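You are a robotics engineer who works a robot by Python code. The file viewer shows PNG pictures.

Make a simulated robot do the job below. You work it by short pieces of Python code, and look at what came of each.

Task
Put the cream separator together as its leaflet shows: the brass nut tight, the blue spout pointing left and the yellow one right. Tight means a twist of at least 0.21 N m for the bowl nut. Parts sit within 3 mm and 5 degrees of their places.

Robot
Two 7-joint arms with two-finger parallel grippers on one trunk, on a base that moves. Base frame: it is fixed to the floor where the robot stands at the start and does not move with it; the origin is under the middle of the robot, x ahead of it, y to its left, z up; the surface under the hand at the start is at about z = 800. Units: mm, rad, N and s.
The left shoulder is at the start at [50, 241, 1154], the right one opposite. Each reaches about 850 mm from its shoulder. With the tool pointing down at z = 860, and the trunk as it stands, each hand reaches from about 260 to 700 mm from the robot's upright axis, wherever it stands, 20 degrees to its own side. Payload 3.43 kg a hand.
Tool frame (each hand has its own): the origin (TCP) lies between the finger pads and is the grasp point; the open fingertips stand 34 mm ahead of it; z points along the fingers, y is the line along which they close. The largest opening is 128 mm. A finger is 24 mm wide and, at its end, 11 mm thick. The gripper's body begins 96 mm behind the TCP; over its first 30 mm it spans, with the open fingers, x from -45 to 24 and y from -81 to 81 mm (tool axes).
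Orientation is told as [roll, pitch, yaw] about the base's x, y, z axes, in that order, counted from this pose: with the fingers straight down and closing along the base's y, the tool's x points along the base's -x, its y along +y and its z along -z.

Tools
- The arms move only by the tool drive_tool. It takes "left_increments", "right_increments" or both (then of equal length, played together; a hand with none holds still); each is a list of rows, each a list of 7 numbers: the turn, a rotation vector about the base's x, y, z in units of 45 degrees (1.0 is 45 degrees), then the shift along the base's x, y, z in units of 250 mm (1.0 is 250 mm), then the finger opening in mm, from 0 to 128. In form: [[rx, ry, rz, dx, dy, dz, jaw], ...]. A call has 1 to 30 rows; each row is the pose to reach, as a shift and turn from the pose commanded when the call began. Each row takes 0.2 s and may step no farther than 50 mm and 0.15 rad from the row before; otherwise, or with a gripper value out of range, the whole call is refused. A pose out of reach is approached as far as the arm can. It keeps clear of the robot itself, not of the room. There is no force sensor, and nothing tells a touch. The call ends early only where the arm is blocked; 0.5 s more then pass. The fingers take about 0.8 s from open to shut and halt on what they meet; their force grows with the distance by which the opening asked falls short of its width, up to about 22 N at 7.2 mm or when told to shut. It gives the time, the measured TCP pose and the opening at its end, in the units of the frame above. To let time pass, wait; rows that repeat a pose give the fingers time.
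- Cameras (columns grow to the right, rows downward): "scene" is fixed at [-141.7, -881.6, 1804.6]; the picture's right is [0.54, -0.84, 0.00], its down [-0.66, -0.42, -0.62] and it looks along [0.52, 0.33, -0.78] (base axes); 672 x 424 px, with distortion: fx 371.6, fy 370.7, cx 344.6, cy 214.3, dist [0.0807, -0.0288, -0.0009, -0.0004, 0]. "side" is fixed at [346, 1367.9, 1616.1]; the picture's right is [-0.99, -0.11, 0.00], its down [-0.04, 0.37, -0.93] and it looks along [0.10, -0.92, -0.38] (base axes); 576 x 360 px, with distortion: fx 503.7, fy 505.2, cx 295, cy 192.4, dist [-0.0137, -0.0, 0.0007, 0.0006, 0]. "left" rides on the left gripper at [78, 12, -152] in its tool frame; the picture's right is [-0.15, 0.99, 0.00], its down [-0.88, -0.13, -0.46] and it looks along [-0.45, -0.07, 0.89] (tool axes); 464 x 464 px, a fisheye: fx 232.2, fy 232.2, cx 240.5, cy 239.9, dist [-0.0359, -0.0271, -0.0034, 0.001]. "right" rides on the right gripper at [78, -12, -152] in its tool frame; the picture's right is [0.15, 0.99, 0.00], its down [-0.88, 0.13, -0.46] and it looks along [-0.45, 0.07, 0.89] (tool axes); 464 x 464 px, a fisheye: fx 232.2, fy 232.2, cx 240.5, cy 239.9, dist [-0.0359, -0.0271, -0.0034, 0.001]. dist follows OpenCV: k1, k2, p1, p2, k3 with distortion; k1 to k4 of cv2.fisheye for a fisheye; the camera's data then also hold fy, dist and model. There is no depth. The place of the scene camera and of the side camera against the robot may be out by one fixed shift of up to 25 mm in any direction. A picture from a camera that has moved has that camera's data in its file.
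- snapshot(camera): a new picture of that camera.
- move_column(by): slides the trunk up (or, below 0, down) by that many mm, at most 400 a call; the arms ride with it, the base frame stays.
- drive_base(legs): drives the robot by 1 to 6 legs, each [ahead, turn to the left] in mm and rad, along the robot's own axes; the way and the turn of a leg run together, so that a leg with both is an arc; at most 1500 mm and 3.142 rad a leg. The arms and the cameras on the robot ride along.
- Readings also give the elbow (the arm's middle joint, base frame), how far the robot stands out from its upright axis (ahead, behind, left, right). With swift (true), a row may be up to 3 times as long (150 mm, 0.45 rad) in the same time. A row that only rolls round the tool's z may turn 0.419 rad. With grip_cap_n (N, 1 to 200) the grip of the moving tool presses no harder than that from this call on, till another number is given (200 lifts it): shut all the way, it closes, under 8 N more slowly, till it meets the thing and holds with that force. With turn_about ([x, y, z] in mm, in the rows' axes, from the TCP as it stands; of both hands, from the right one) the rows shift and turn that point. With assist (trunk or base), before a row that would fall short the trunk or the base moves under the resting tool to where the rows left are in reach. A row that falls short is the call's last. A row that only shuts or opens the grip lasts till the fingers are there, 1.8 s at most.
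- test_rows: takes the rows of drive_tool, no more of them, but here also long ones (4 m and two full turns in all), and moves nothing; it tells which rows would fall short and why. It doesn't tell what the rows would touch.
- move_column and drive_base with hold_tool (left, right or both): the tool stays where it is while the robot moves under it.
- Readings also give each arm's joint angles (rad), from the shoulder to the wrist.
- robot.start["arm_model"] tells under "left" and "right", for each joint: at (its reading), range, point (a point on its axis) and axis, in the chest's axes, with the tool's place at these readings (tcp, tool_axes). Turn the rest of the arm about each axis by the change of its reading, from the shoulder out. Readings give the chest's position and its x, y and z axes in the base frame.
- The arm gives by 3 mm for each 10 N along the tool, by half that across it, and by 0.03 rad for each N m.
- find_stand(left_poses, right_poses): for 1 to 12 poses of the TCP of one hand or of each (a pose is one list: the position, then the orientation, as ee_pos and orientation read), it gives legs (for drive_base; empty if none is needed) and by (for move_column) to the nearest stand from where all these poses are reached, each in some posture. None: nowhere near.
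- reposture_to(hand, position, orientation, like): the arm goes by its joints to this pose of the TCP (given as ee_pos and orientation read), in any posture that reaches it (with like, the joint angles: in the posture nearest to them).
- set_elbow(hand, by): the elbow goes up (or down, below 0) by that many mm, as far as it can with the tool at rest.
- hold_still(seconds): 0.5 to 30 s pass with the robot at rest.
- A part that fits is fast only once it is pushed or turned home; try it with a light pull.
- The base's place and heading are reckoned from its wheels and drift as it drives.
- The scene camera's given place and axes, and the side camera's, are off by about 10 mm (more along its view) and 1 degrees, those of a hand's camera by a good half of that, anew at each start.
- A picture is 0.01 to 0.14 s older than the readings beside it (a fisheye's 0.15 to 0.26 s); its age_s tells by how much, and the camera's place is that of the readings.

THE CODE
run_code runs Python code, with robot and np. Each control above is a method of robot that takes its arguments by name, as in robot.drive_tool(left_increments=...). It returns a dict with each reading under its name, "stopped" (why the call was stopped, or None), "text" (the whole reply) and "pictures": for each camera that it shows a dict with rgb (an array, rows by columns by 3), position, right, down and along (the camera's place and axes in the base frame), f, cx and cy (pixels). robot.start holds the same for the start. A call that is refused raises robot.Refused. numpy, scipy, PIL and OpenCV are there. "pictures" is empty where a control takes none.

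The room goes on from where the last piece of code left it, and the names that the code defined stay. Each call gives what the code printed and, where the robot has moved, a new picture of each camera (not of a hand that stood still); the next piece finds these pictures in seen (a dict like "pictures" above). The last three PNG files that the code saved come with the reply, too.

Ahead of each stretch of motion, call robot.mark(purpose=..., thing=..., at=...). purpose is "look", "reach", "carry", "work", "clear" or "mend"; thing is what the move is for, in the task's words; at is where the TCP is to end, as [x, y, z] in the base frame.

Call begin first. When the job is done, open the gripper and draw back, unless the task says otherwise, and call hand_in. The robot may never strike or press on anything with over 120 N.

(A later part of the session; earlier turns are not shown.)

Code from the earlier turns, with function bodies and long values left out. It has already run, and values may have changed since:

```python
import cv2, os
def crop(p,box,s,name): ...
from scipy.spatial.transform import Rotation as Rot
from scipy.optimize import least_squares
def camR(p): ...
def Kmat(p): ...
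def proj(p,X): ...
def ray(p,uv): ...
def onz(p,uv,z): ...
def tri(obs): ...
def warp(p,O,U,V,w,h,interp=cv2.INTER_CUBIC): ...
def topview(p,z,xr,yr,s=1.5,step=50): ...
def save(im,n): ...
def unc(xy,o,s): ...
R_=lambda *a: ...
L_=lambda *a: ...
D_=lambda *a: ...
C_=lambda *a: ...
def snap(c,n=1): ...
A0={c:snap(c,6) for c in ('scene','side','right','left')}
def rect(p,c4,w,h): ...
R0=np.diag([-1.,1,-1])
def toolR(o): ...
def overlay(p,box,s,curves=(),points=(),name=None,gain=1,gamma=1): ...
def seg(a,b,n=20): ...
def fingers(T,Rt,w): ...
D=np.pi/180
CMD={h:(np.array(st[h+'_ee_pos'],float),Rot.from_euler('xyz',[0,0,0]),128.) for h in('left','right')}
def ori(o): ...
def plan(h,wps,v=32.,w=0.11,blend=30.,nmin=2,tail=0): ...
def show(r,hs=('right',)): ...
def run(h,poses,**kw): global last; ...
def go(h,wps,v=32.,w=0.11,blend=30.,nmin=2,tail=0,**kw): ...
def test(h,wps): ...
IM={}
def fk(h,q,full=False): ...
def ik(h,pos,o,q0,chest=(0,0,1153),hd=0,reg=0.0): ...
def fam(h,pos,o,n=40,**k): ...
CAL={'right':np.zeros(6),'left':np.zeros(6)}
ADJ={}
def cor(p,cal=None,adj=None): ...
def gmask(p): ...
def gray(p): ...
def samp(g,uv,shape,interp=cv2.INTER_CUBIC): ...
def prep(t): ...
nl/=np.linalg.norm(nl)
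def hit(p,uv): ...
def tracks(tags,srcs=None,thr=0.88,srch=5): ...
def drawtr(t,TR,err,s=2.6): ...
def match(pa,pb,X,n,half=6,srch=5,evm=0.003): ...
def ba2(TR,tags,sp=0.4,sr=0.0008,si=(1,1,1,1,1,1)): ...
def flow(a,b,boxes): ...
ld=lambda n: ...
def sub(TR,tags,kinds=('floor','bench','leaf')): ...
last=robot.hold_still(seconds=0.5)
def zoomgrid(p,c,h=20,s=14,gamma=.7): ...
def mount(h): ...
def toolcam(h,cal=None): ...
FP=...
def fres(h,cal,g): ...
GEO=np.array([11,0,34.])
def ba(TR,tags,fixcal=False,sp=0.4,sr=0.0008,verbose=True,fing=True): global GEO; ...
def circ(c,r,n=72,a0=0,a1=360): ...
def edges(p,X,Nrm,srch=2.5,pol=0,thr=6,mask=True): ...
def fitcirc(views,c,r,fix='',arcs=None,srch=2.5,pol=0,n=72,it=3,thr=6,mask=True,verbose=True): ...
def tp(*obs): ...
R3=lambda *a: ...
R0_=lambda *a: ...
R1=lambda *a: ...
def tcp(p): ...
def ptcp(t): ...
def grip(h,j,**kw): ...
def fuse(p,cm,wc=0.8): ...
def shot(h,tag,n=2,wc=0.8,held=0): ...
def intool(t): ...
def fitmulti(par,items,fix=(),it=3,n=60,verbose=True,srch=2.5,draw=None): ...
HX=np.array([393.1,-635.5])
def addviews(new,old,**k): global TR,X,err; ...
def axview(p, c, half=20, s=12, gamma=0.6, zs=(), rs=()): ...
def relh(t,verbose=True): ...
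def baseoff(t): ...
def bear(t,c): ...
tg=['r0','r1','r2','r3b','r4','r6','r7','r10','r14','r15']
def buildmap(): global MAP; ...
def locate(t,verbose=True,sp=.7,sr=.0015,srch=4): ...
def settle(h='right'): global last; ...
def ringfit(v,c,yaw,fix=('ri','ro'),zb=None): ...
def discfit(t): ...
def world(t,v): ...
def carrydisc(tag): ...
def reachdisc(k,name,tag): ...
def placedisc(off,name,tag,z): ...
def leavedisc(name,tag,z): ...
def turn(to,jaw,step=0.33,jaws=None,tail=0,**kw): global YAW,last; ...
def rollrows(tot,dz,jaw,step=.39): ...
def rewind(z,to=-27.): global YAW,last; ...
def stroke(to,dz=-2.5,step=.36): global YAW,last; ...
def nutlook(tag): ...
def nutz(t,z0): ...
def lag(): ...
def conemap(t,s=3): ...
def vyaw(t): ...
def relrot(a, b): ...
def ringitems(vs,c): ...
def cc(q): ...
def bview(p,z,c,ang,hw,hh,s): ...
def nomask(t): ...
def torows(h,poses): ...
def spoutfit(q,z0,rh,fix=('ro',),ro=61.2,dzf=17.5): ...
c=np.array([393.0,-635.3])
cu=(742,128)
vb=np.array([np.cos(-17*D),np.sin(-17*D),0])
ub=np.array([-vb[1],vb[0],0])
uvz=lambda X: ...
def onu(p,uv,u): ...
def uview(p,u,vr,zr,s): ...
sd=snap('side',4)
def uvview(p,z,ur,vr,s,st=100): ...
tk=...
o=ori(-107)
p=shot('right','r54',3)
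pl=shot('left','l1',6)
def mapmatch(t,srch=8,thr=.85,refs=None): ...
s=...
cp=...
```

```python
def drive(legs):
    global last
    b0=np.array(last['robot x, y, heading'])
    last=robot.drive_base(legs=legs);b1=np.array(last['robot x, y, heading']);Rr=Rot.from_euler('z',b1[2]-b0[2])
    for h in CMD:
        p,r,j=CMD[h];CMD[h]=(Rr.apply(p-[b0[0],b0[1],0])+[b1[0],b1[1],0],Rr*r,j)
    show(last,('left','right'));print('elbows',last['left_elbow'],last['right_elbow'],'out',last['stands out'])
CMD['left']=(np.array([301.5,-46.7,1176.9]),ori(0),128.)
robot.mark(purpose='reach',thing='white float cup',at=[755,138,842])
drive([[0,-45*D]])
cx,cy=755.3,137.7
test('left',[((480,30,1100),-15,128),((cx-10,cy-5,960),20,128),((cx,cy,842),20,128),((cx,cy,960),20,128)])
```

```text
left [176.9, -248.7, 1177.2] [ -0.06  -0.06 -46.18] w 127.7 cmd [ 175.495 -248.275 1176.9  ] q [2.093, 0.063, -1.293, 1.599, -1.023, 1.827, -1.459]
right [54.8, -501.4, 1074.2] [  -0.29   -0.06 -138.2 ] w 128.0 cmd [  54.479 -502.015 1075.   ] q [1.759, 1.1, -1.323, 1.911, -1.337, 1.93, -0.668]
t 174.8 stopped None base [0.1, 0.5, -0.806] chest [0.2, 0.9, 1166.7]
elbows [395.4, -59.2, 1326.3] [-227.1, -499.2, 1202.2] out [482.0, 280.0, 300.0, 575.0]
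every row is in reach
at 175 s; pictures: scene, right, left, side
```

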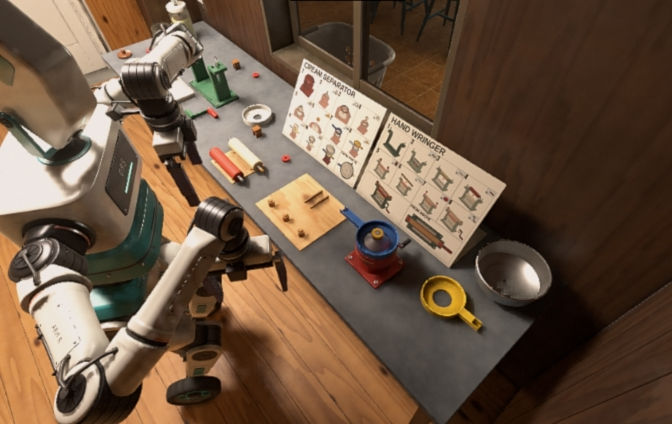

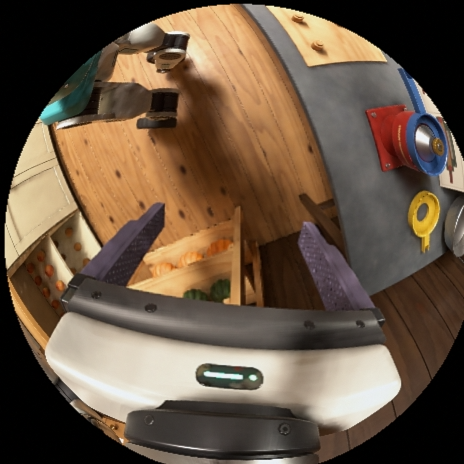

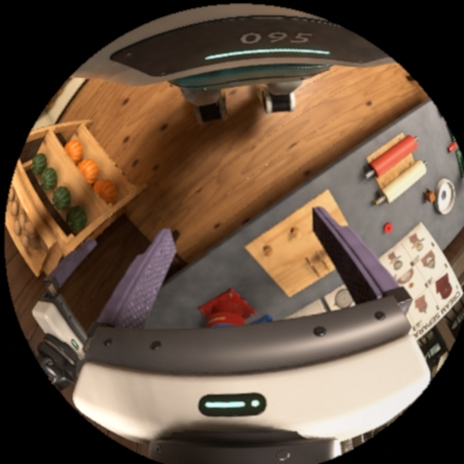

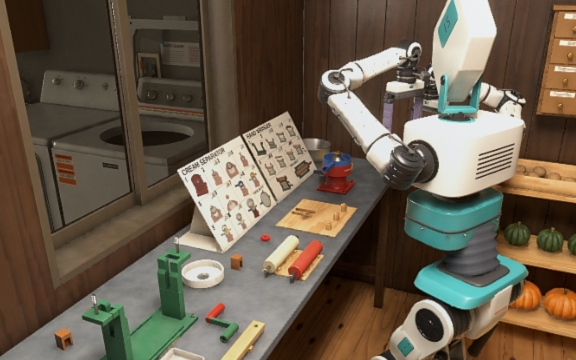

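```python
go('left',[((480,20,1100),-15,128),((cx-15,cy-8,975),18,128),((cx,cy,900),20,128)],v=40,blend=45);settle('left')
p=shot('left','l2',4);q=intool('l2');Tz=tcp('l2')[0][2]
def cupfit(q,zt,x0=0,y0=0,fix=('zt','zf'),srch=4):
    it=[(q,'zt','ro',(-75,75),0),(q,'zf','rh',(0,359),0)]
    return fitmulti(dict(x=x0,y=y0,zt=zt,ro=60.5,zf=zt-20.5,rh=17),it,fix=fix,srch=srch,it=4)
overlay(q,(130,110,350,320),5,[circ((0,0,826.3-Tz),60.5),circ((0,0,805.8-Tz),17,20)],name='a.png')
print(Tz)
```

```text
left [754.7, 134.9, 898.4] [-0.11  0.   19.77] w 127.7 cmd [755.3 137.7 900. ] q [1.538, 1.333, -1.639, 1.058, -1.525, 1.477, -2.269]
t 179.5 stopped None base [0.1, 0.5, -0.806] chest [0.1, 0.8, 1167.4]
left [754.6, 134.9, 898.9] [-0.11 -0.11 19.77] w 127.7 cmd [755.3 137.7 900. ] q [1.538, 1.335, -1.639, 1.063, -1.527, 1.475, -2.267]
t 180.0 stopped None base [0.1, 0.5, -0.806] chest [-0.0, 0.8, 1167.4]
899.7604100956114
at 180 s; pictures: scene, left, side, a.png
```

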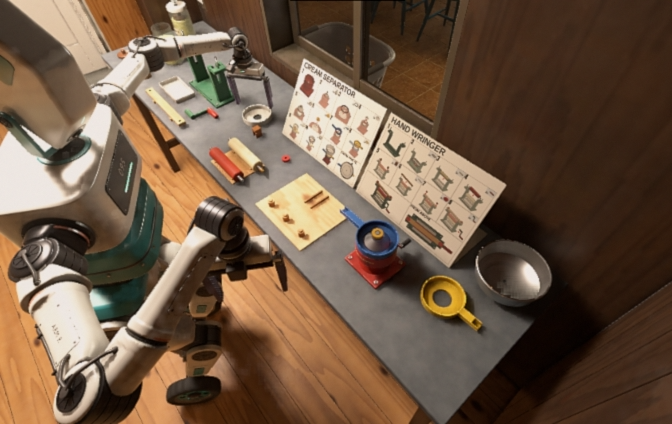

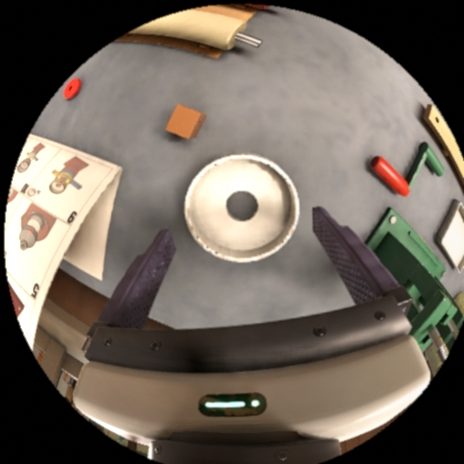

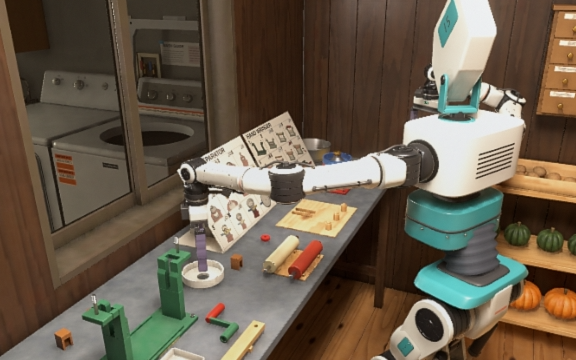

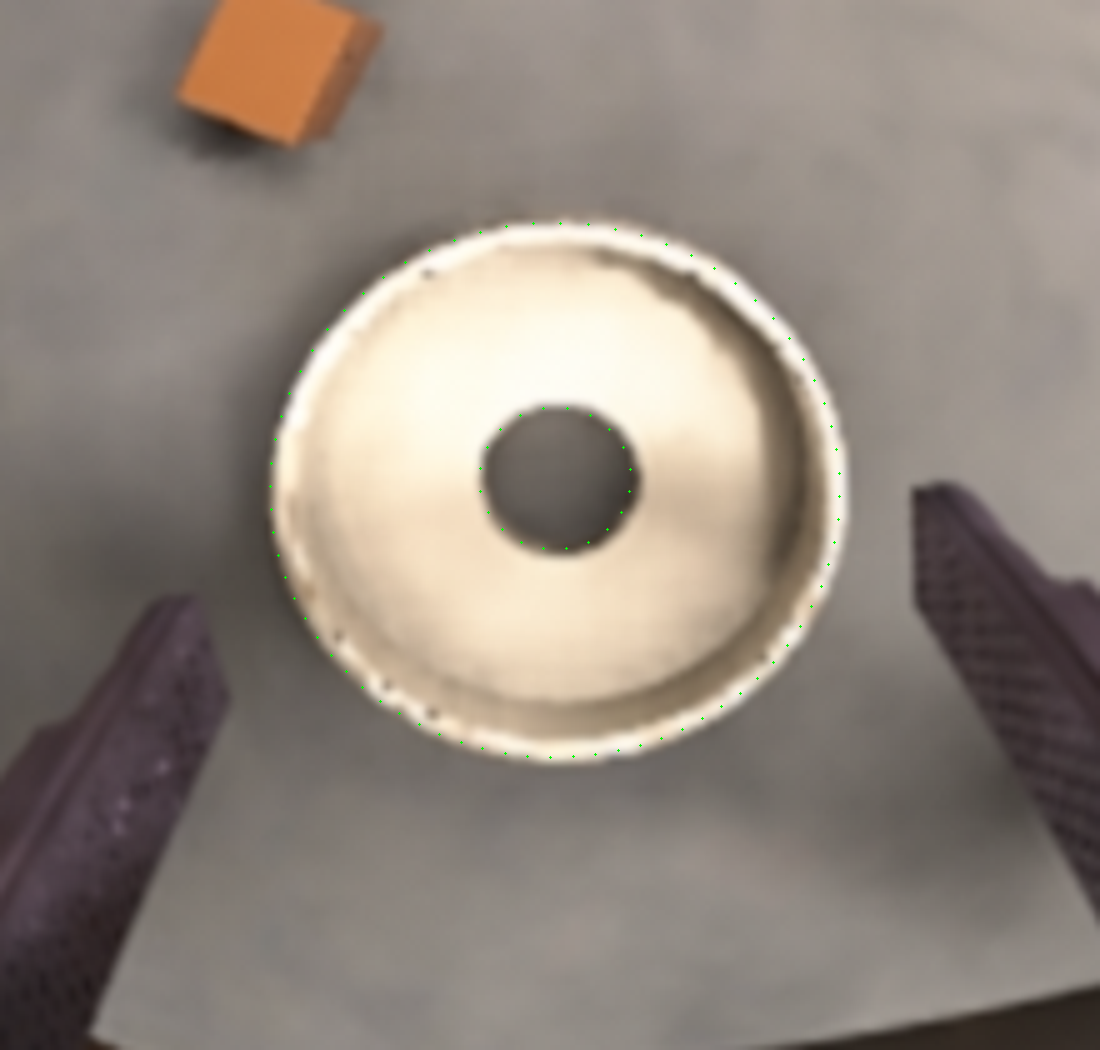

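```python
f=cupfit(q,826.3-Tz)
def tooloff(h,x,y):
    return CMD[h][1].apply([x,y,0])[:2]
c=np.array([cx,cy])+tooloff('left',f['x'],f['y'])
go('left',[((*c,868),20,128)],v=18,tail=1)
p=shot('left','l3',3);q=intool('l3');Tz=tcp('l3')[0][2];f=cupfit(q,826.3-Tz)
assert abs(f['y'])<3 and f['ro']<62.6
c=c+tooloff('left',f['x'],f['y'])*.8
go('left',[((*c,862),20,128),((*c,842),20,128)],v=9,blend=2)
p=shot('left','l4',3);q=intool('l4');Tz=tcp('l4')[0][2];f=cupfit(q,826.3-Tz)
overlay(q,(130,130,350,330),5,[circ((f['x'],f['y'],f['zt']),f['ro']),circ((f['x'],f['y'],f['zf']),f['rh'],20)],name='a.png')
```

```text
{'x': 0.64, 'y': 1.07, 'zt': -73.46, 'ro': 60.9, 'zf': -93.96, 'rh': 18.04} [(50, 0.01), (119, -0.02)] mad 0.13
left [755.7, 137.4, 867.8] [-0.11  0.   19.77] w 127.7 cmd [755.535 138.921 868.   ] q [1.461, 1.319, -1.655, 1.031, -1.494, 1.391, -2.285]
t 180.9 stopped None base [0.1, 0.5, -0.806] chest [-0.0, 0.8, 1167.4]
{'x': -0.89, 'y': -1.21, 'zt': -41.51, 'ro': 60.71, 'zf': -62.01, 'rh': 18.08} [(49, -0.03), (115, 0.01)] mad 0.11
left [756.3, 136.0, 840.7] [-0.11  0.   19.77] w 127.7 cmd [755.196 137.767 842.   ] q [1.398, 1.295, -1.663, 1.004, -1.468, 1.325, -2.295]
t 182.2 stopped None base [0.1, 0.5, -0.806] chest [0.1, 0.7, 1167.4]
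{'x': -1.23, 'y': 0.28, 'zt': -14.97, 'ro': 60.32, 'zf': -35.47, 'rh': 18.09} [(47, -0.01), (119, -0.0)] mad 0.1
at 182 s; pictures: scene, left, side, a.png
```

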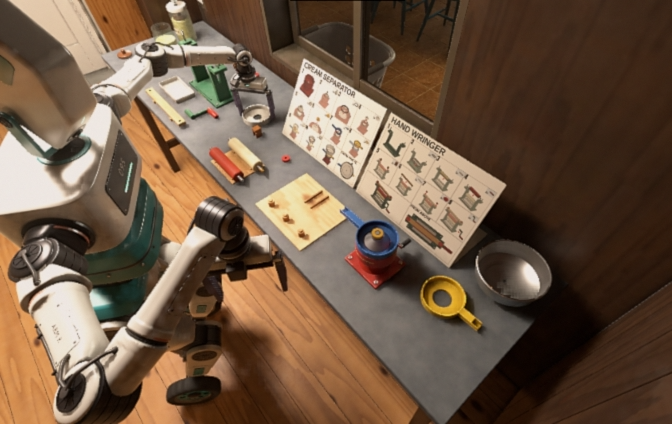

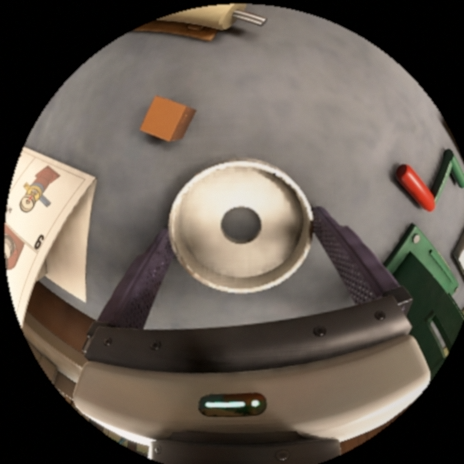

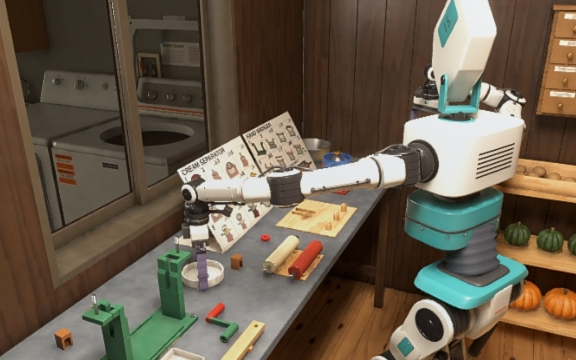

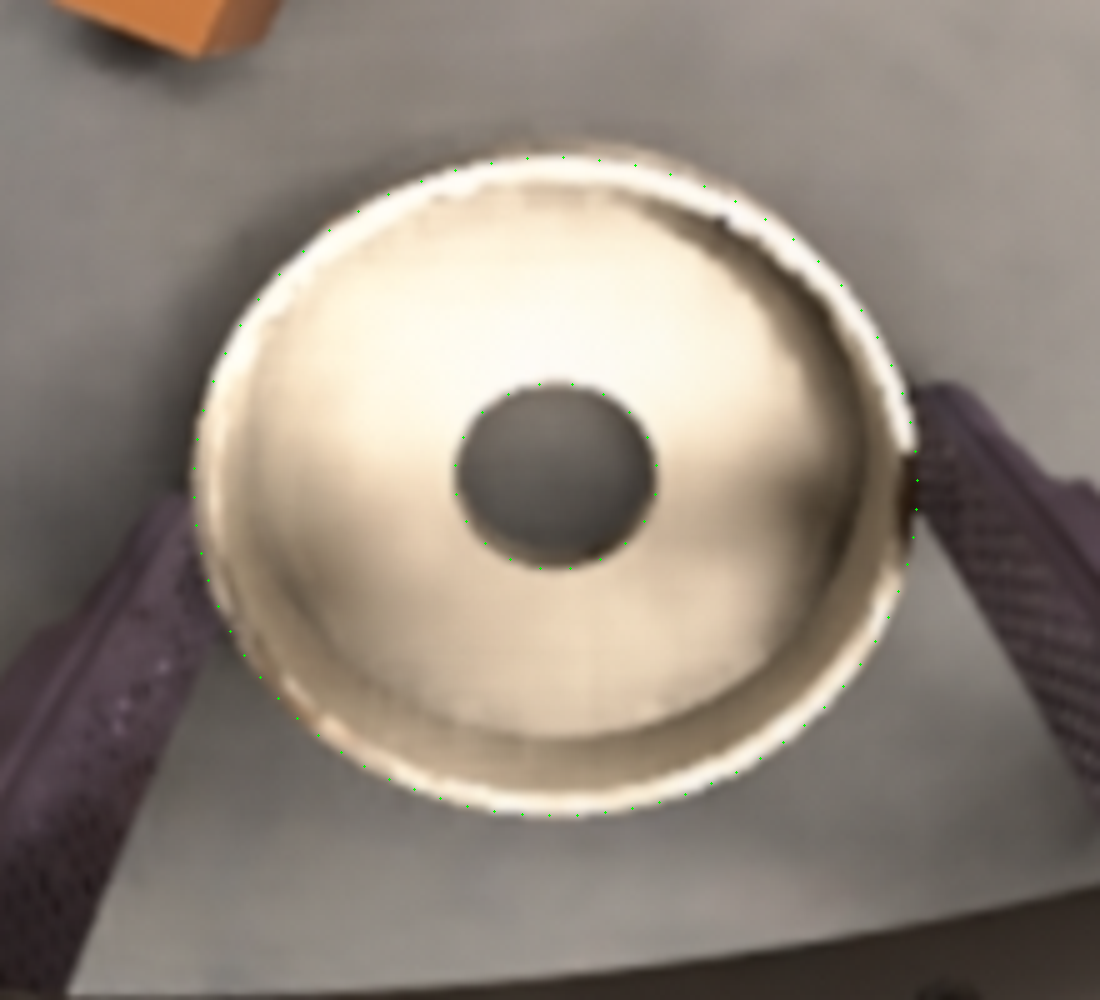

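```python
grip('left',0)
assert 117<last['left_gripper_width']<125
p=shot('left','l5',3);ZCUP=826.3-tcp('l5')[0][2];f5=cupfit(intool('l5'),ZCUP)
hd=last['robot x, y, heading'][2];Rb=Rot.from_euler('z',hd)
pl_=Rb.apply([400,280,1090]);pr_=Rb.apply([420,-80,1100])
robot.mark(purpose='carry',thing='white float cup',at=[float(a) for a in pl_])
PL_=plan('left',[((*c,930),20,0),((690,95,1050),5,0),(pl_,hd/D-15,0)],v=34,blend=35)
PR_=plan('right',[(pr_,hd/D-90,128)],v=20);PR_=[CMD['right']]*max(0,len(PL_)-len(PR_))+PR_
n=len(PL_);assert len(PR_)==n
print(robot.test_rows(left_increments=torows('left',PL_),right_increments=torows('right',PR_))['text'])
last=robot.drive_tool(left_increments=torows('left',PL_),right_increments=torows('right',PR_));CMD['left']=PL_[-1];CMD['right']=PR_[-1]
show(last,('left','right'));print(last['stands out'],Rb.inv().apply(last['right_elbow']),Rb.inv().apply(last['left_elbow']))
p=shot('left','l6',3);f6=cupfit(intool('l6'),ZCUP)
```

```text
left [756.2, 136.2, 840.8] [-0.23 -0.11 19.77] w 119.1 cmd [755.196 137.767 842.   ] q [1.398, 1.297, -1.663, 1.004, -1.468, 1.323, -2.295]
t 183.4 stopped None base [0.1, 0.5, -0.806] chest [-0.0, 0.8, 1167.4]
{'x': -0.39, 'y': 0.11, 'zt': -15.05, 'ro': 61.04, 'zf': -35.55, 'rh': 18.25} [(48, 0.03), (119, 0.0)] mad 0.13
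every row is in reach
left [478.6, -97.6, 1089.0] [ -0.06  -0.06 -61.48] w 119.1 cmd [ 478.983  -94.74  1090.   ] q [1.836, 1.023, -1.379, 1.904, -1.29, 1.913, -2.464]
right [233.0, -359.0, 1099.3] [  -0.34   -0.11 -136.59] w 128.0 cmd [ 233.082 -358.431 1100.   ] q [1.909, 0.44, -1.464, 1.674, -1.225, 1.787, -0.276]
t 187.8 stopped None base [0.1, 0.5, -0.806] chest [-0.5, -0.6, 1167.9]
[502.0, 280.0, 561.0, 415.0] [ 323.918 -353.249 1268.4  ] [ 224.073  493.614 1218.7  ]
{'x': -2.47, 'y': 0.21, 'zt': -15.05, 'ro': 62.49, 'zf': -35.55, 'rh': 16.45} [(44, -0.02), (103, 0.02)] mad 0.24
at 188 s; pictures: scene, right, left, side
```

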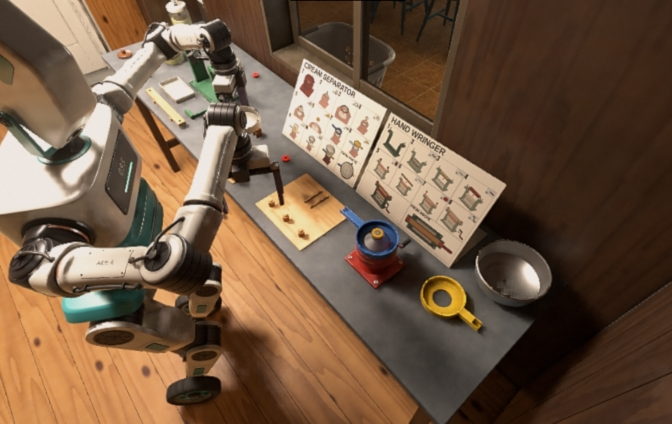

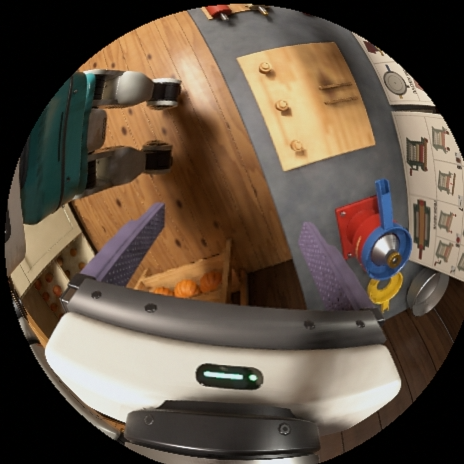

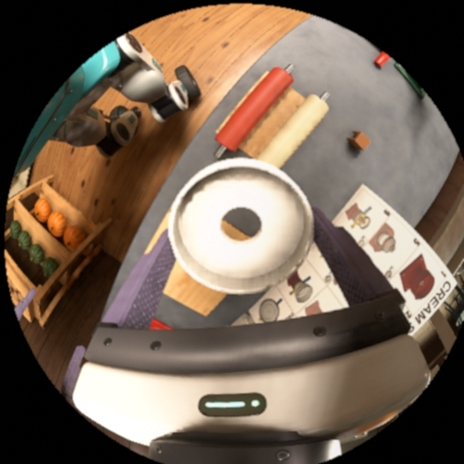

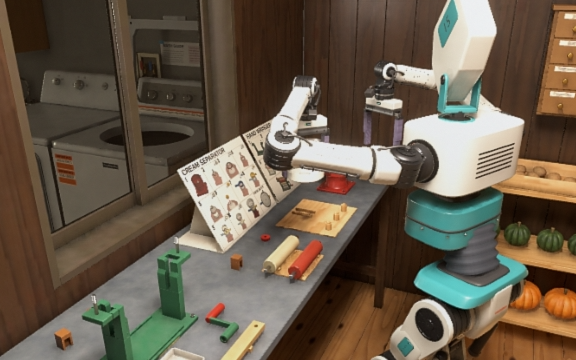

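```python
def yview(p,y,s=.8):
    im=warp(p,[500,y,1300],[-1/s,0,0],[0,0,-1/s],int(900*s),int(1100*s)).copy();im=(255*(im/255.)**.6).astype(np.uint8)
    for x in range(-400,500,100):
        cv2.putText(im,str(x),(int((500-x)*s)-12,12),0,.4,(0,255,0),1)
        for z in range(200,1300,100): cv2.drawMarker(im,(int((500-x)*s),int((1300-z)*s)),(0,255,0),cv2.MARKER_CROSS,5,1)
    for z in range(200,1300,100): cv2.putText(im,str(z),(0,int((1300-z)*s)),0,.4,(0,255,0),1)
    return im
save(np.hstack([yview(A0['side'],100),yview(A0['scene'],-100)]),'a.png')
save(np.hstack([overlay(intool(t),(160,145,325,305),4.5,[circ((f5['x'],f5['y'],f5['zt']),f5['ro']),circ((f5['x'],f5['y'],f5['zf']),f5['rh'],20)]) for t in('l5','l6')]),'b.png')
S2=ub*-340+vb*115;print(S2)
ch=(S2[0],S2[1],1167)
tdir=np.array([S2[0]+50*.956-241*.292,S2[1]-50*.292-241*.956])-[528,-979.4];tdir/=np.linalg.norm(tdir);print('tank dir',np.degrees(np.arctan2(tdir[1],tdir[0])))
g=np.array([528,-979.4])+92*tdir
for h,pos,yw,q0 in(('right',(385.4,-858,843),-105.5,last['right_joint angles']),('right',(393.4,-635.7,1030),-107,last['right_joint angles']),('right',(*g,890),-125,last['right_joint angles']),('right',(*g,1000),-125,last['right_joint angles']),('right',(*(HX+92*tdir),1110),-125,last['right_joint angles']),('right',(*(HX+92*tdir),1060),-125,last['right_joint angles']),('left',(393.4,-635.7,1040),-40,last['left_joint angles']),('left',(393.4,-635.7,990),-40,last['left_joint angles'])):
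    q,e,m,el=ik(h,pos,yw,q0,chest=ch,hd=-17);print(h,np.round(pos),np.round(q,2),round(e,4),round(m,2),uvz(el))
```

```text
[  10.569 -358.766    0.   ]
tank dir 145.17671603622176
right [ 385. -858.  843.] [ 1.45  0.98 -1.68  1.47 -1.62  1.36 -1.11] 0.0 0.65 [-828.  351. 1143.]
right [ 393. -636. 1030.] [ 1.78  0.65 -1.53  1.76 -1.37  1.7  -0.44] 0.0 0.3 [-753.  418. 1223.]
right [ 452. -927.  890.] [ 1.52  0.75 -1.63  0.89 -1.54  1.47 -1.11] 0.0 0.53 [-778.  405. 1154.]
right [ 452. -927. 1000.] [ 1.71  0.74 -1.59  0.87 -1.54  1.69 -1.12] 0.0 0.32 [-774.  406. 1199.]
right [ 318. -583. 1110.] [ 1.98  0.63 -1.44  1.95 -1.12  1.78  0.13] 0.0 0.22 [-748.  404. 1274.]
right [ 318. -583. 1060.] [ 1.9   0.66 -1.49  2.04 -1.21  1.7   0.15] 0.0 0.31 [-755.  408. 1251.]
left [ 393. -636. 1040.] [ 1.8  -0.34 -1.51  0.87 -1.39  1.7  -2.32] 0.0 0.07 [-220.  443. 1234.]
left [ 393. -636.  990.] [ 1.71 -0.32 -1.55  0.94 -1.45  1.63 -2.29] 0.0 0.08 [-214.  451. 1207.]
at 188 s; pictures: a.png, b.png
```

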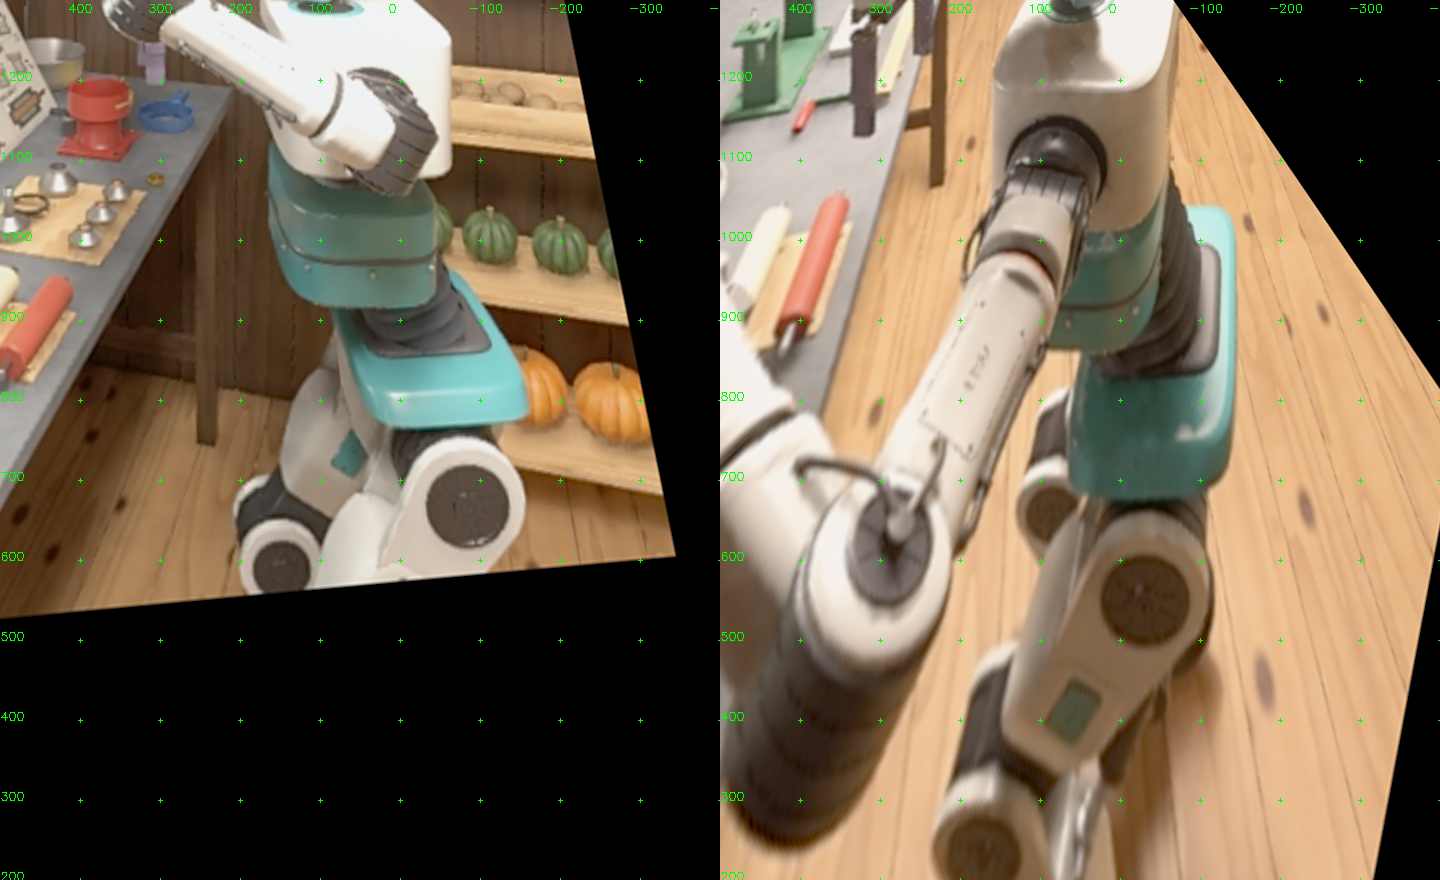

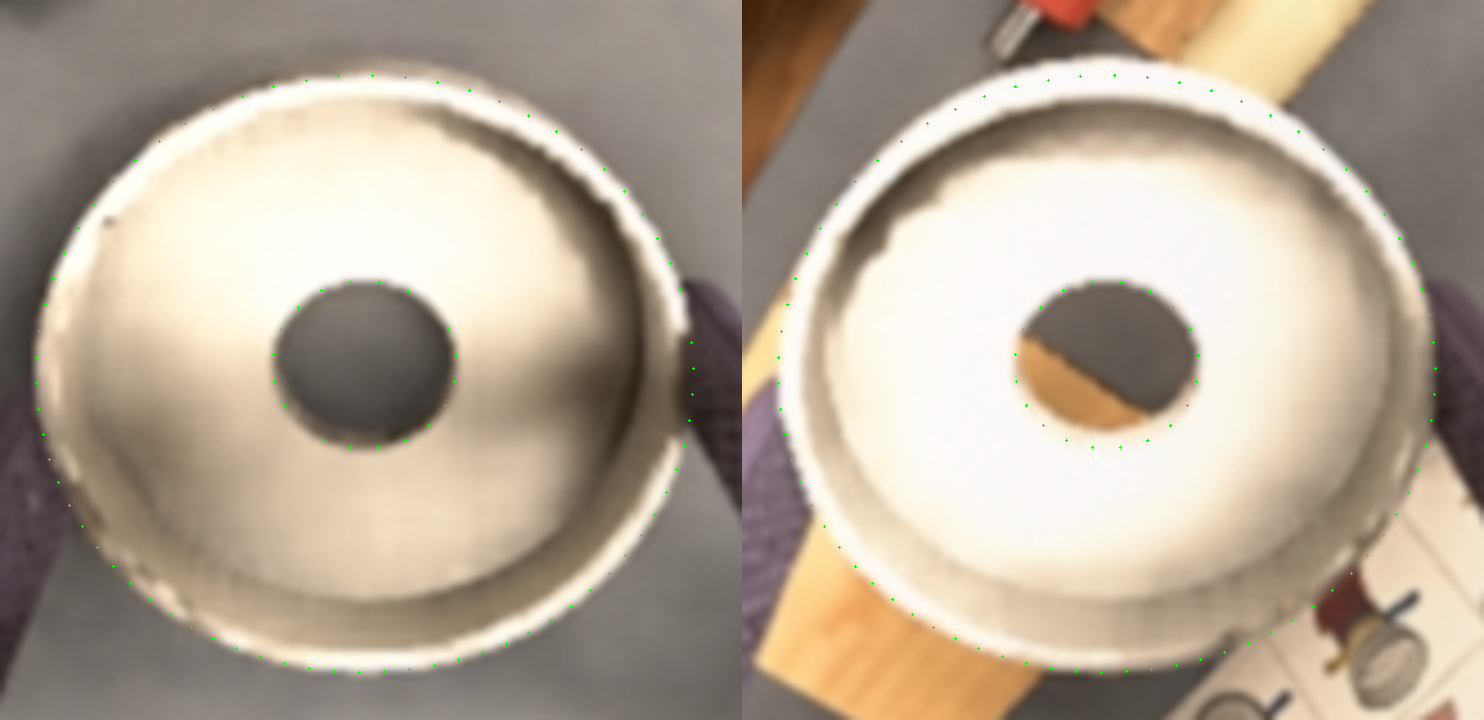

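```python
qL=np.array(last['left_joint angles']);qR=np.array(last['right_joint angles'])
def chain(h,q,poses,chest,hd,p0,y0):
    m=9;emax=0;elb=[];out=[]
    for p,y in poses:
        p=np.array(p,float)
        for s in np.linspace(0,1,6)[1:]:
            q,e,mg,el=ik(h,p0+(p-p0)*s,y0+(y-y0)*s,q,chest,hd);emax=max(emax,e);m=min(m,mg);elb.append(el)
        out.append((round(mg,2),round(e,3)));p0=p;y0=y
    elb=np.array(elb);return out,round(float((elb@ub).min())),q
print(last['chest position'],last['left_elbow'],last['right_elbow'])
for u,v,hd in [(-340,115,-17),(-370,115,-17),(-370,115,-25),(-350,110,-27),(-340,105,-32),(-390,115,-20)]:
    S=ub*u+vb*v;Rz=Rot.from_euler('z',hd*D)
    c0=Rot.from_euler('z',0.806).apply(np.array(last['chest position'])-[0.1,.5,0])
    ch=S+Rz.apply(c0)
    pl=S+Rz.apply([400,280,1090]);pr=S+Rz.apply([420,-80,1100])
    a=chain('left',qL,[((393.5,-635.8,1050),-45),((393.5,-635.8,988),-45)],ch,hd,pl,hd-15)
    b=chain('right',qR,[((385.4,-858,940),-105.5),((385.4,-858,841),-105.5),((385.4,-858,1015),-105.5),((393.5,-635.8,1015),-107),((393.5,-635.8,965),-107),((393.5,-635.8,1040),-107),((452,-927,960),-125),((452,-927,885),-125),((452,-927,1000),-125),((330,-800,1100),-125),((318,-583,1110),-125),((318,-583,1055),-125)],ch,hd,pr,hd-90)
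    print((u,v,hd),S.round(0)[:2],'L',a[:2],'\n   R',b[:2])
```

```text
[-0.5, -0.6, 1167.9] [511.3, 180.1, 1218.7] [-30.6, -478.3, 1268.4]
(-340, 115, -17) [  11. -359.] L ([(np.float64(0.06), np.float64(0.0)), (np.float64(0.09), np.float64(0.0))], -221) 
   R ([(np.float64(0.44), np.float64(0.0)), (np.float64(0.65), np.float64(0.0)), (np.float64(0.27), np.float64(0.0)), (np.float64(0.33), np.float64(0.0)), (np.float64(0.41), np.float64(0.0)), (np.float64(0.28), np.float64(0.0)), (np.float64(0.4), np.float64(0.0)), (np.float64(0.54), np.float64(0.0)), (np.float64(0.32), np.float64(0.0)), (np.float64(0.09), np.float64(0.0)), (np.float64(0.23), np.float64(0.0)), (np.float64(0.32), np.float64(0.0))], -840)
(-370, 115, -17) [   2. -387.] L ([(np.float64(0.19), np.float64(0.0)), (np.float64(0.21), np.float64(0.0))], -216) 
   R ([(np.float64(0.44), np.float64(0.0)), (np.float64(0.65), np.float64(0.0)), (np.float64(0.28), np.float64(0.0)), (np.float64(0.34), np.float64(0.0)), (np.float64(0.42), np.float64(0.0)), (np.float64(0.29), np.float64(0.0)), (np.float64(0.4), np.float64(0.0)), (np.float64(0.54), np.float64(0.0)), (np.float64(0.32), np.float64(0.0)), (np.float64(0.1), np.float64(0.0)), (np.float64(0.25), np.float64(0.0)), (np.float64(0.34), np.float64(0.0))], -860)
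(-370, 115, -25) [   2. -387.] L ([(np.float64(0.29), np.float64(0.0)), (np.float64(0.39), np.float64(0.0))], -204) 
   R ([(np.float64(0.44), np.float64(0.0)), (np.float64(0.63), np.float64(0.0)), (np.float64(0.3), np.float64(0.0)), (np.float64(0.34), np.float64(0.0)), (np.float64(0.43), np.float64(0.0)), (np.float64(0.3), np.float64(0.0)), (np.float64(0.4), np.float64(0.0)), (np.float64(0.53), np.float64(0.0)), (np.float64(0.33), np.float64(0.0)), (np.float64(0.14), np.float64(0.0)), (np.float64(0.26), np.float64(0.0)), (np.float64(0.35), np.float64(0.0))], -847)
(-350, 110, -27) [   3. -367.] L ([(np.float64(0.29), np.float64(0.0)), (np.float64(0.38), np.float64(0.0))], -204) 
   R ([(np.float64(0.44), np.float64(0.0)), (np.float64(0.62), np.float64(0.0)), (np.float64(0.3), np.float64(0.0)), (np.float64(0.34), np.float64(0.0)), (np.float64(0.42), np.float64(0.0)), (np.float64(0.3), np.float64(0.0)), (np.float64(0.33), np.float64(0.0)), (np.float64(0.3), np.float64(0.0)), (np.float64(0.22), np.float64(0.0)), (np.float64(0.14), np.float64(0.0)), (np.float64(0.24), np.float64(0.0)), (np.float64(0.34), np.float64(0.0))], -828)
(-340, 105, -32) [   1. -356.] L ([(np.float64(0.28), np.float64(0.0)), (np.float64(0.38), np.float64(0.0))], -201) 
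   R ([(np.float64(0.44), np.float64(0.0)), (np.float64(0.61), np.float64(0.0)), (np.float64(0.31), np.float64(0.0)), (np.float64(0.34), np.float64(0.0)), (np.float64(0.42), np.float64(0.0)), (np.float64(0.3), np.float64(0.0)), (np.float64(0.0), np.float64(0.094)), (np.float64(0.0), np.float64(0.104)), (np.float64(0.0), np.float64(0.111)), (np.float64(0.0), np.float64(0.316)), (np.float64(0.0), np.float64(0.537)), (np.float64(0.0), np.float64(0.557))], -797)
(-390, 115, -20) [  -4. -407.] L ([(np.float64(0.29), np.float64(0.0)), (np.float64(0.35), np.float64(0.0))], -209) 
   R ([(np.float64(0.44), np.float64(0.0)), (np.float64(0.64), np.float64(0.0)), (np.float64(0.29), np.float64(0.0)), (np.float64(0.35), np.float64(0.0)), (np.float64(0.43), np.float64(0.0)), (np.float64(0.3), np.float64(0.0)), (np.float64(0.4), np.float64(0.0)), (np.float64(0.54), np.float64(0.0)), (np.float64(0.33), np.float64(0.0)), (np.float64(0.13), np.float64(0.0)), (np.float64(0.26), np.float64(0.0)), (np.float64(0.36), np.float64(0.0))], -867)
at 188 s; pictures: none, as the robot has not moved
```

```python
S2=(ub*-352+vb*115)[:2];b0=np.array(last['robot x, y, heading']);d=S2-b0[:2];hb=np.arctan2(d[1],d[0])
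legs=[[0,float(hb-b0[2])],[float(np.linalg.norm(d)),0],[0,float(-24*D-hb)]];print(legs)
pr=np.r_[S2,0]+Rot.from_euler('z',-24*D).apply([420,-80,1100])
robot.mark(purpose='reach',thing='yellow spout',at=[float(x) for x in pr])
drive(legs);print(last['text'])
```

```text
[[0, -0.7460248119574107], [370.80734887373444, 0], [0, 1.1331457914787717]]
left [487.8, -283.3, 1090.4] [  0.    -0.11 -39.3 ] w 119.1 cmd [ 483.769 -286.159 1090.   ] q [1.834, 1.023, -1.377, 1.904, -1.29, 1.915, -2.463]
right [357.8, -619.5, 1099.3] [  -0.17   -0.11 -114.25] w 128.0 cmd [ 353.89  -622.509 1100.   ] q [1.909, 0.442, -1.463, 1.677, -1.229, 1.785, -0.276]
t 195.1 stopped None base [3.9, -376.3, -0.424] chest [7.5, -375.3, 1168.6]
elbows [408.1, -12.2, 1217.3] [159.2, -832.2, 1267.9] out [502.0, 280.0, 562.0, 416.0]
t: 195.1
left_ee_pos: [487.8, -283.3, 1090.4]
left_orientation: [0.0, -0.002, -0.686]
left_gripper_width: 119.1
left_joint angles: [1.834, 1.023, -1.377, 1.904, -1.29, 1.915, -2.463]
left_elbow: [408.1, -12.2, 1217.3]
right_ee_pos: [357.8, -619.5, 1099.3]
right_orientation: [-0.003, -0.002, -1.994]
right_gripper_width: 128.0
right_joint angles: [1.909, 0.442, -1.463, 1.677, -1.229, 1.785, -0.276]
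right_elbow: [159.2, -832.2, 1267.9]
trunk travel left (down, up): [-339.0, 62.0]
robot x, y, heading: [3.9, -376.3, -0.424]
stands out: [502.0, 280.0, 562.0, 416.0]
chest position: [7.5, -375.3, 1168.6]
chest axes: [[0.9137, -0.4063, -0.0001], [0.4063, 0.9137, 0.0001], [0.0001, -0.0002, 1.0]]
at 195 s; pictures: scene, right, left, side
```

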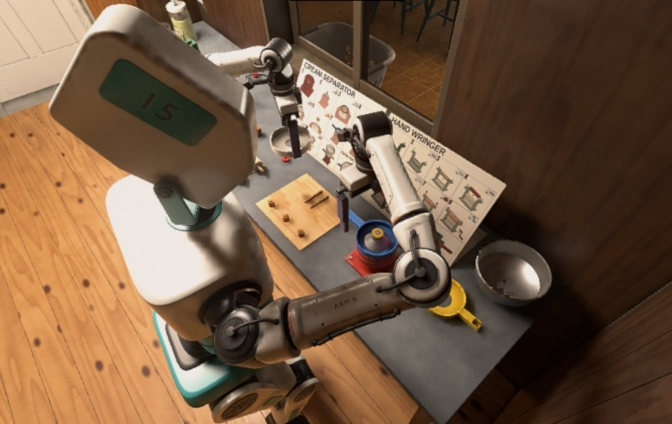

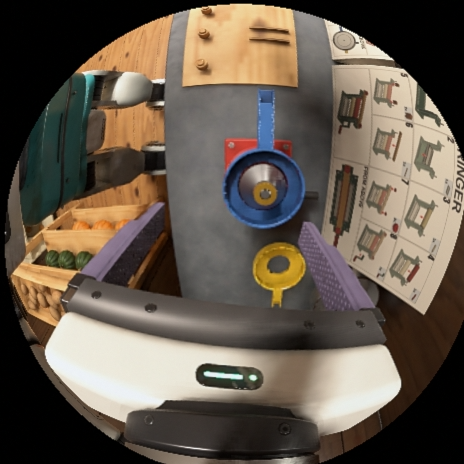

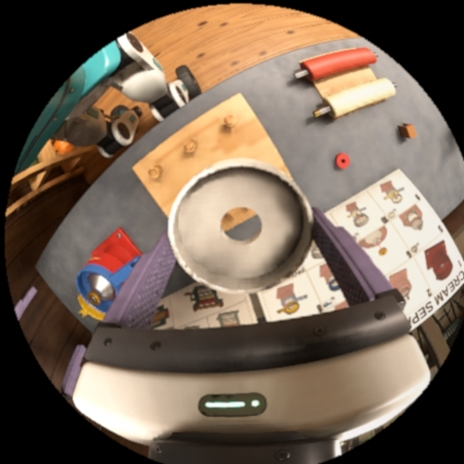

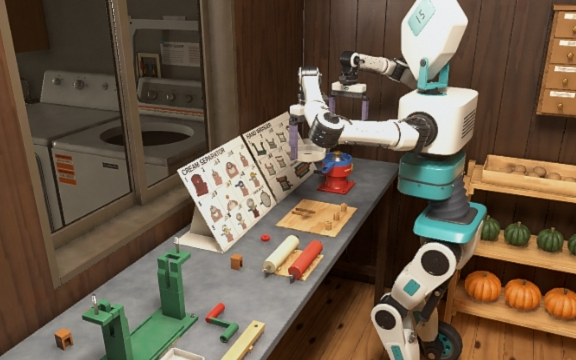

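```python
r=robot.snapshot(camera='right');print(r['text'])
print(len(MAP),tg)
```

```text
taken
(h, tag, n=3)
324 ['r0', 'r1', 'r2', 'r3b', 'r4', 'r6', 'r7', 'r10', 'r14', 'r15']
at 195 s; pictures: none, as the robot has not moved
```

```python
shot('right','s0',3,wc=1e-6);shot('left','s0l',3,wc=1e-6,held=85)
for t in('s0','s0l'):
    print('raw',tcp(t)[0],Rot.from_matrix(tcp(t)[1]@R0).as_euler('xyz')/D)
    try:
        locate(t,sp=10,sr=.02,srch=10)
    except Exception as e: print(e)
p=cor(IM['s0'],None,np.zeros(6))
overlay(p,(180,60,380,320),3.5,curves=[circ((393.5,-635.8,932.5),61.2,60),circ((393.5,-635.8,958),16,20),circ((385.4,-858,828.8),60.5,60)],name='a.png')
```

```text
raw [ 358.246 -618.453 1098.66 ] [  -0.266   -0.127 -114.338]
s0 n 51 adj [ 0.206 -0.023 -0.329 -1.782  2.346  0.705] mad 0.09 tcp from camera [ 355.802 -620.832 1099.387] [  -0.066   -0.308 -114.619]
raw [ 487.818 -282.543 1089.547] [ -0.028  -0.126 -39.243]
s0l n 53 adj [ 0.229  0.054 -0.111 -1.679 -1.254  0.381] mad 0.09 tcp from camera [ 486.224 -283.551 1088.979] [ -0.059  -0.353 -39.367]
at 195 s; pictures: a.png
```

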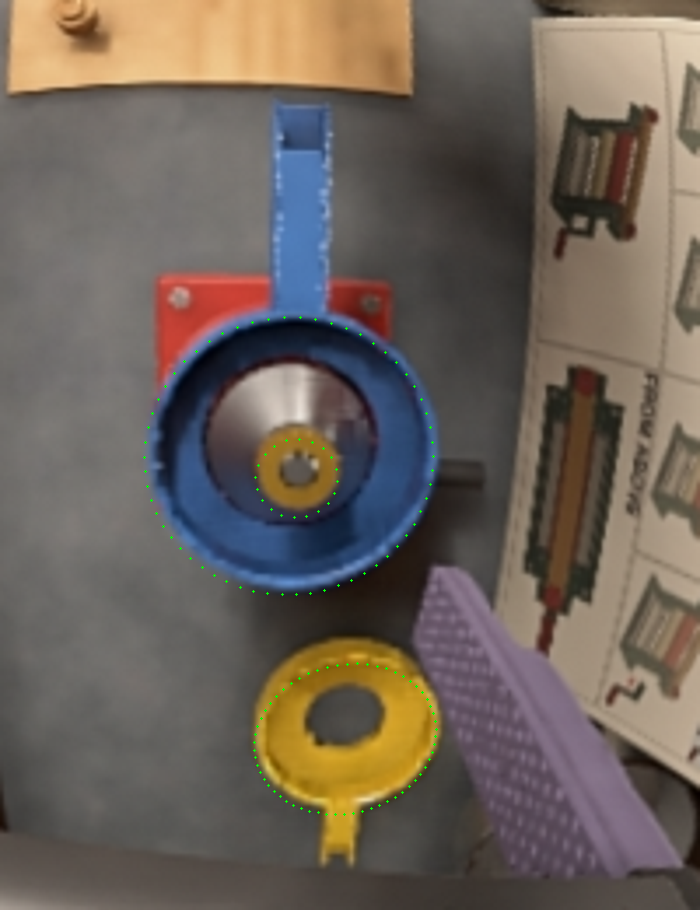

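```python
Rd=Rot.from_euler('z',0.2*D);P0=np.array([355.8,-620.8,0]);dd=np.array([2.2,2.0,0])
def m2o(X): return Rd.apply(np.array(X,float)-P0)+P0+dd
MAP=[(k,m2o(X),ob) for k,X,ob in MAP];nl=Rd.apply(nl)
for r in tg:
    p=IM[r];p['position']=m2o(p['position'])
    for k in('right','down','along'): p[k]=Rd.apply(p[k])
for t in('s0','s0l'): locate(t,sp=1.5,sr=.003)
CMD['right']=(np.array([358.0,-618.9,1099.6]),Rot.from_euler('z',-114.3*D),128.)
CMD['left']=(np.array([487.9,-282.8,1090.]),Rot.from_euler('z',-39.25*D),0.)
AX=m2o([393.5,-635.8,0]);YC=m2o([385.4,-858,0]);print(AX,YC)
fb=fitcirc(['s0'],(AX[0],AX[1],932.5),61.2,fix='z',arcs=[(150,400)])
fy=fitcirc(['s0'],(YC[0],YC[1],828.8),60.5,fix='z',arcs=[(150,380)])
p=prep('s0')
a=bview(p,822,fy[:2],-106,(70,140),70,4);b=bview(p,926,fb[:2],73.2,(70,170),70,3.5)
save(a,'a.png');save(b,'b.png')
```

```text
s0 n 46 adj [ 0.127 -0.082 -0.116  0.104  0.339  0.097] mad 0.06 tcp from camera [ 358.41  -619.223 1098.893] [  -0.122   -0.235 -114.403]
s0l n 52 adj [ 0.166 -0.038  0.084  0.401 -1.709 -0.095] mad 0.09 tcp from camera [ 487.453 -281.366 1089.097] [ -0.059  -0.29  -39.151]
[ 395.752 -633.668    0.   ] [ 388.428 -855.895    0.   ]
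circle [ 396.72 -637.1   932.5    59.08] n [61] mad 0.33
circle [ 388.7  -853.11  828.8    61.3 ] n [55] mad 0.11
at 195 s; pictures: a.png, b.png
```

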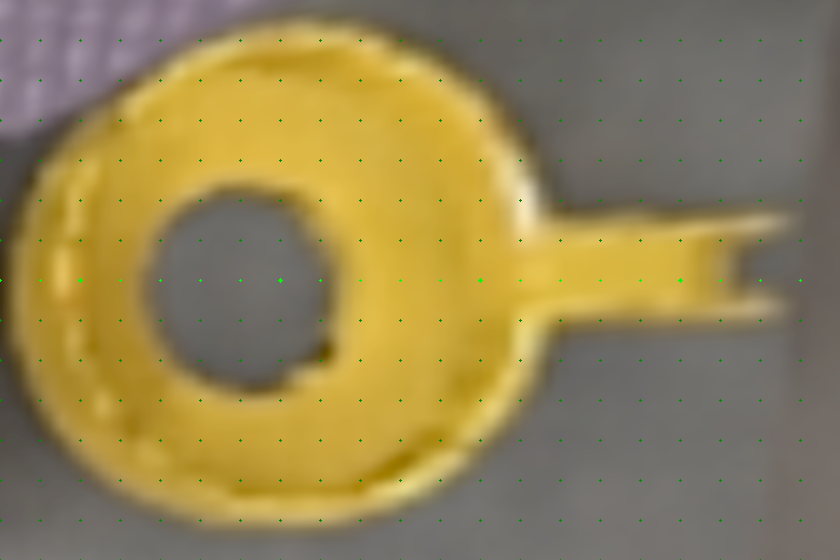

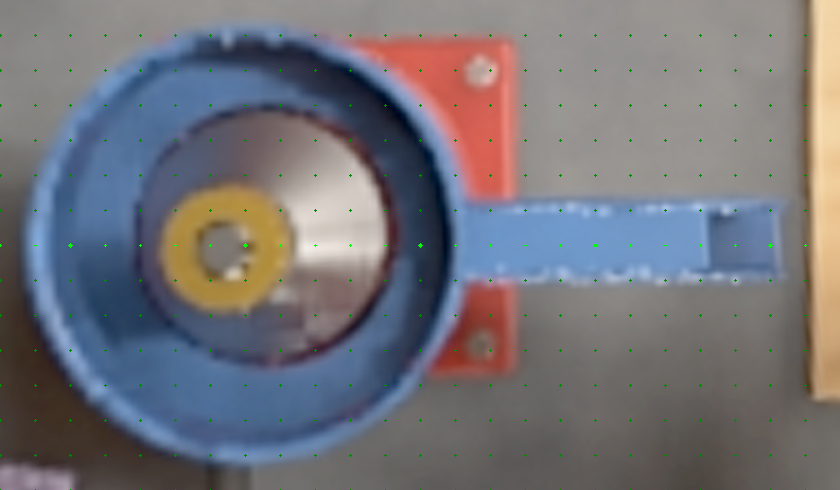

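```python
robot.mark(purpose='reach',thing='yellow spout',at=[389.5,-855,841])
go('right',[((384,-815,1020),-107,128),((389.5,-855,935),-105,128),((389.5,-855,885),-105,128)],v=34,blend=45)
settle('right');shot('right','y1',3)
try: locate('y1')
except Exception as e: print(e)
q=intool('y1');T=tcp('y1')[0]
f=spoutfit(q,828.8-T[2],27.5,ro=60.5,dzf=19.8)
a=bview(q,f['zt'],(f['x'],f['y']),0,(80,110),80,4.5);save(a,'a.png')
print(world('y1',(f['x'],f['y'],f['zt'])))
```

```text
right [390.5, -856.3, 884.8] [  -0.34    0.   -104.85] w 128.0 cmd [ 389.5 -855.   885. ] q [1.513, 0.75, -1.634, 1.353, -1.588, 1.466, -1.126]
t 198.1 stopped None base [3.9, -376.3, -0.424] chest [7.5, -375.0, 1169.0]
right [390.5, -856.4, 884.4] [  -0.23    0.   -104.85] w 128.0 cmd [ 389.5 -855.   885. ] q [1.513, 0.75, -1.634, 1.353, -1.588, 1.466, -1.126]
t 198.6 stopped None base [3.9, -376.3, -0.424] chest [7.6, -375.1, 1169.0]
y1 n 2 adj [ 0.009 -0.025 -0.002  0.363  0.122  0.099] mad 0.49 tcp from camera [ 390.746 -856.159  884.343] [  -0.163   -0.056 -104.897]
{'x': -1.8, 'y': -0.6, 'zt': -55.5, 'ro': 60.5, 'zf': -74.66, 'rh': 27.76} [(45, -0.02), (18, 0.01), (21, 0.0), (50, 0.0)] mad 0.09
[ 390.462 -854.274  828.844]
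at 199 s; pictures: scene, right, side, a.png
```

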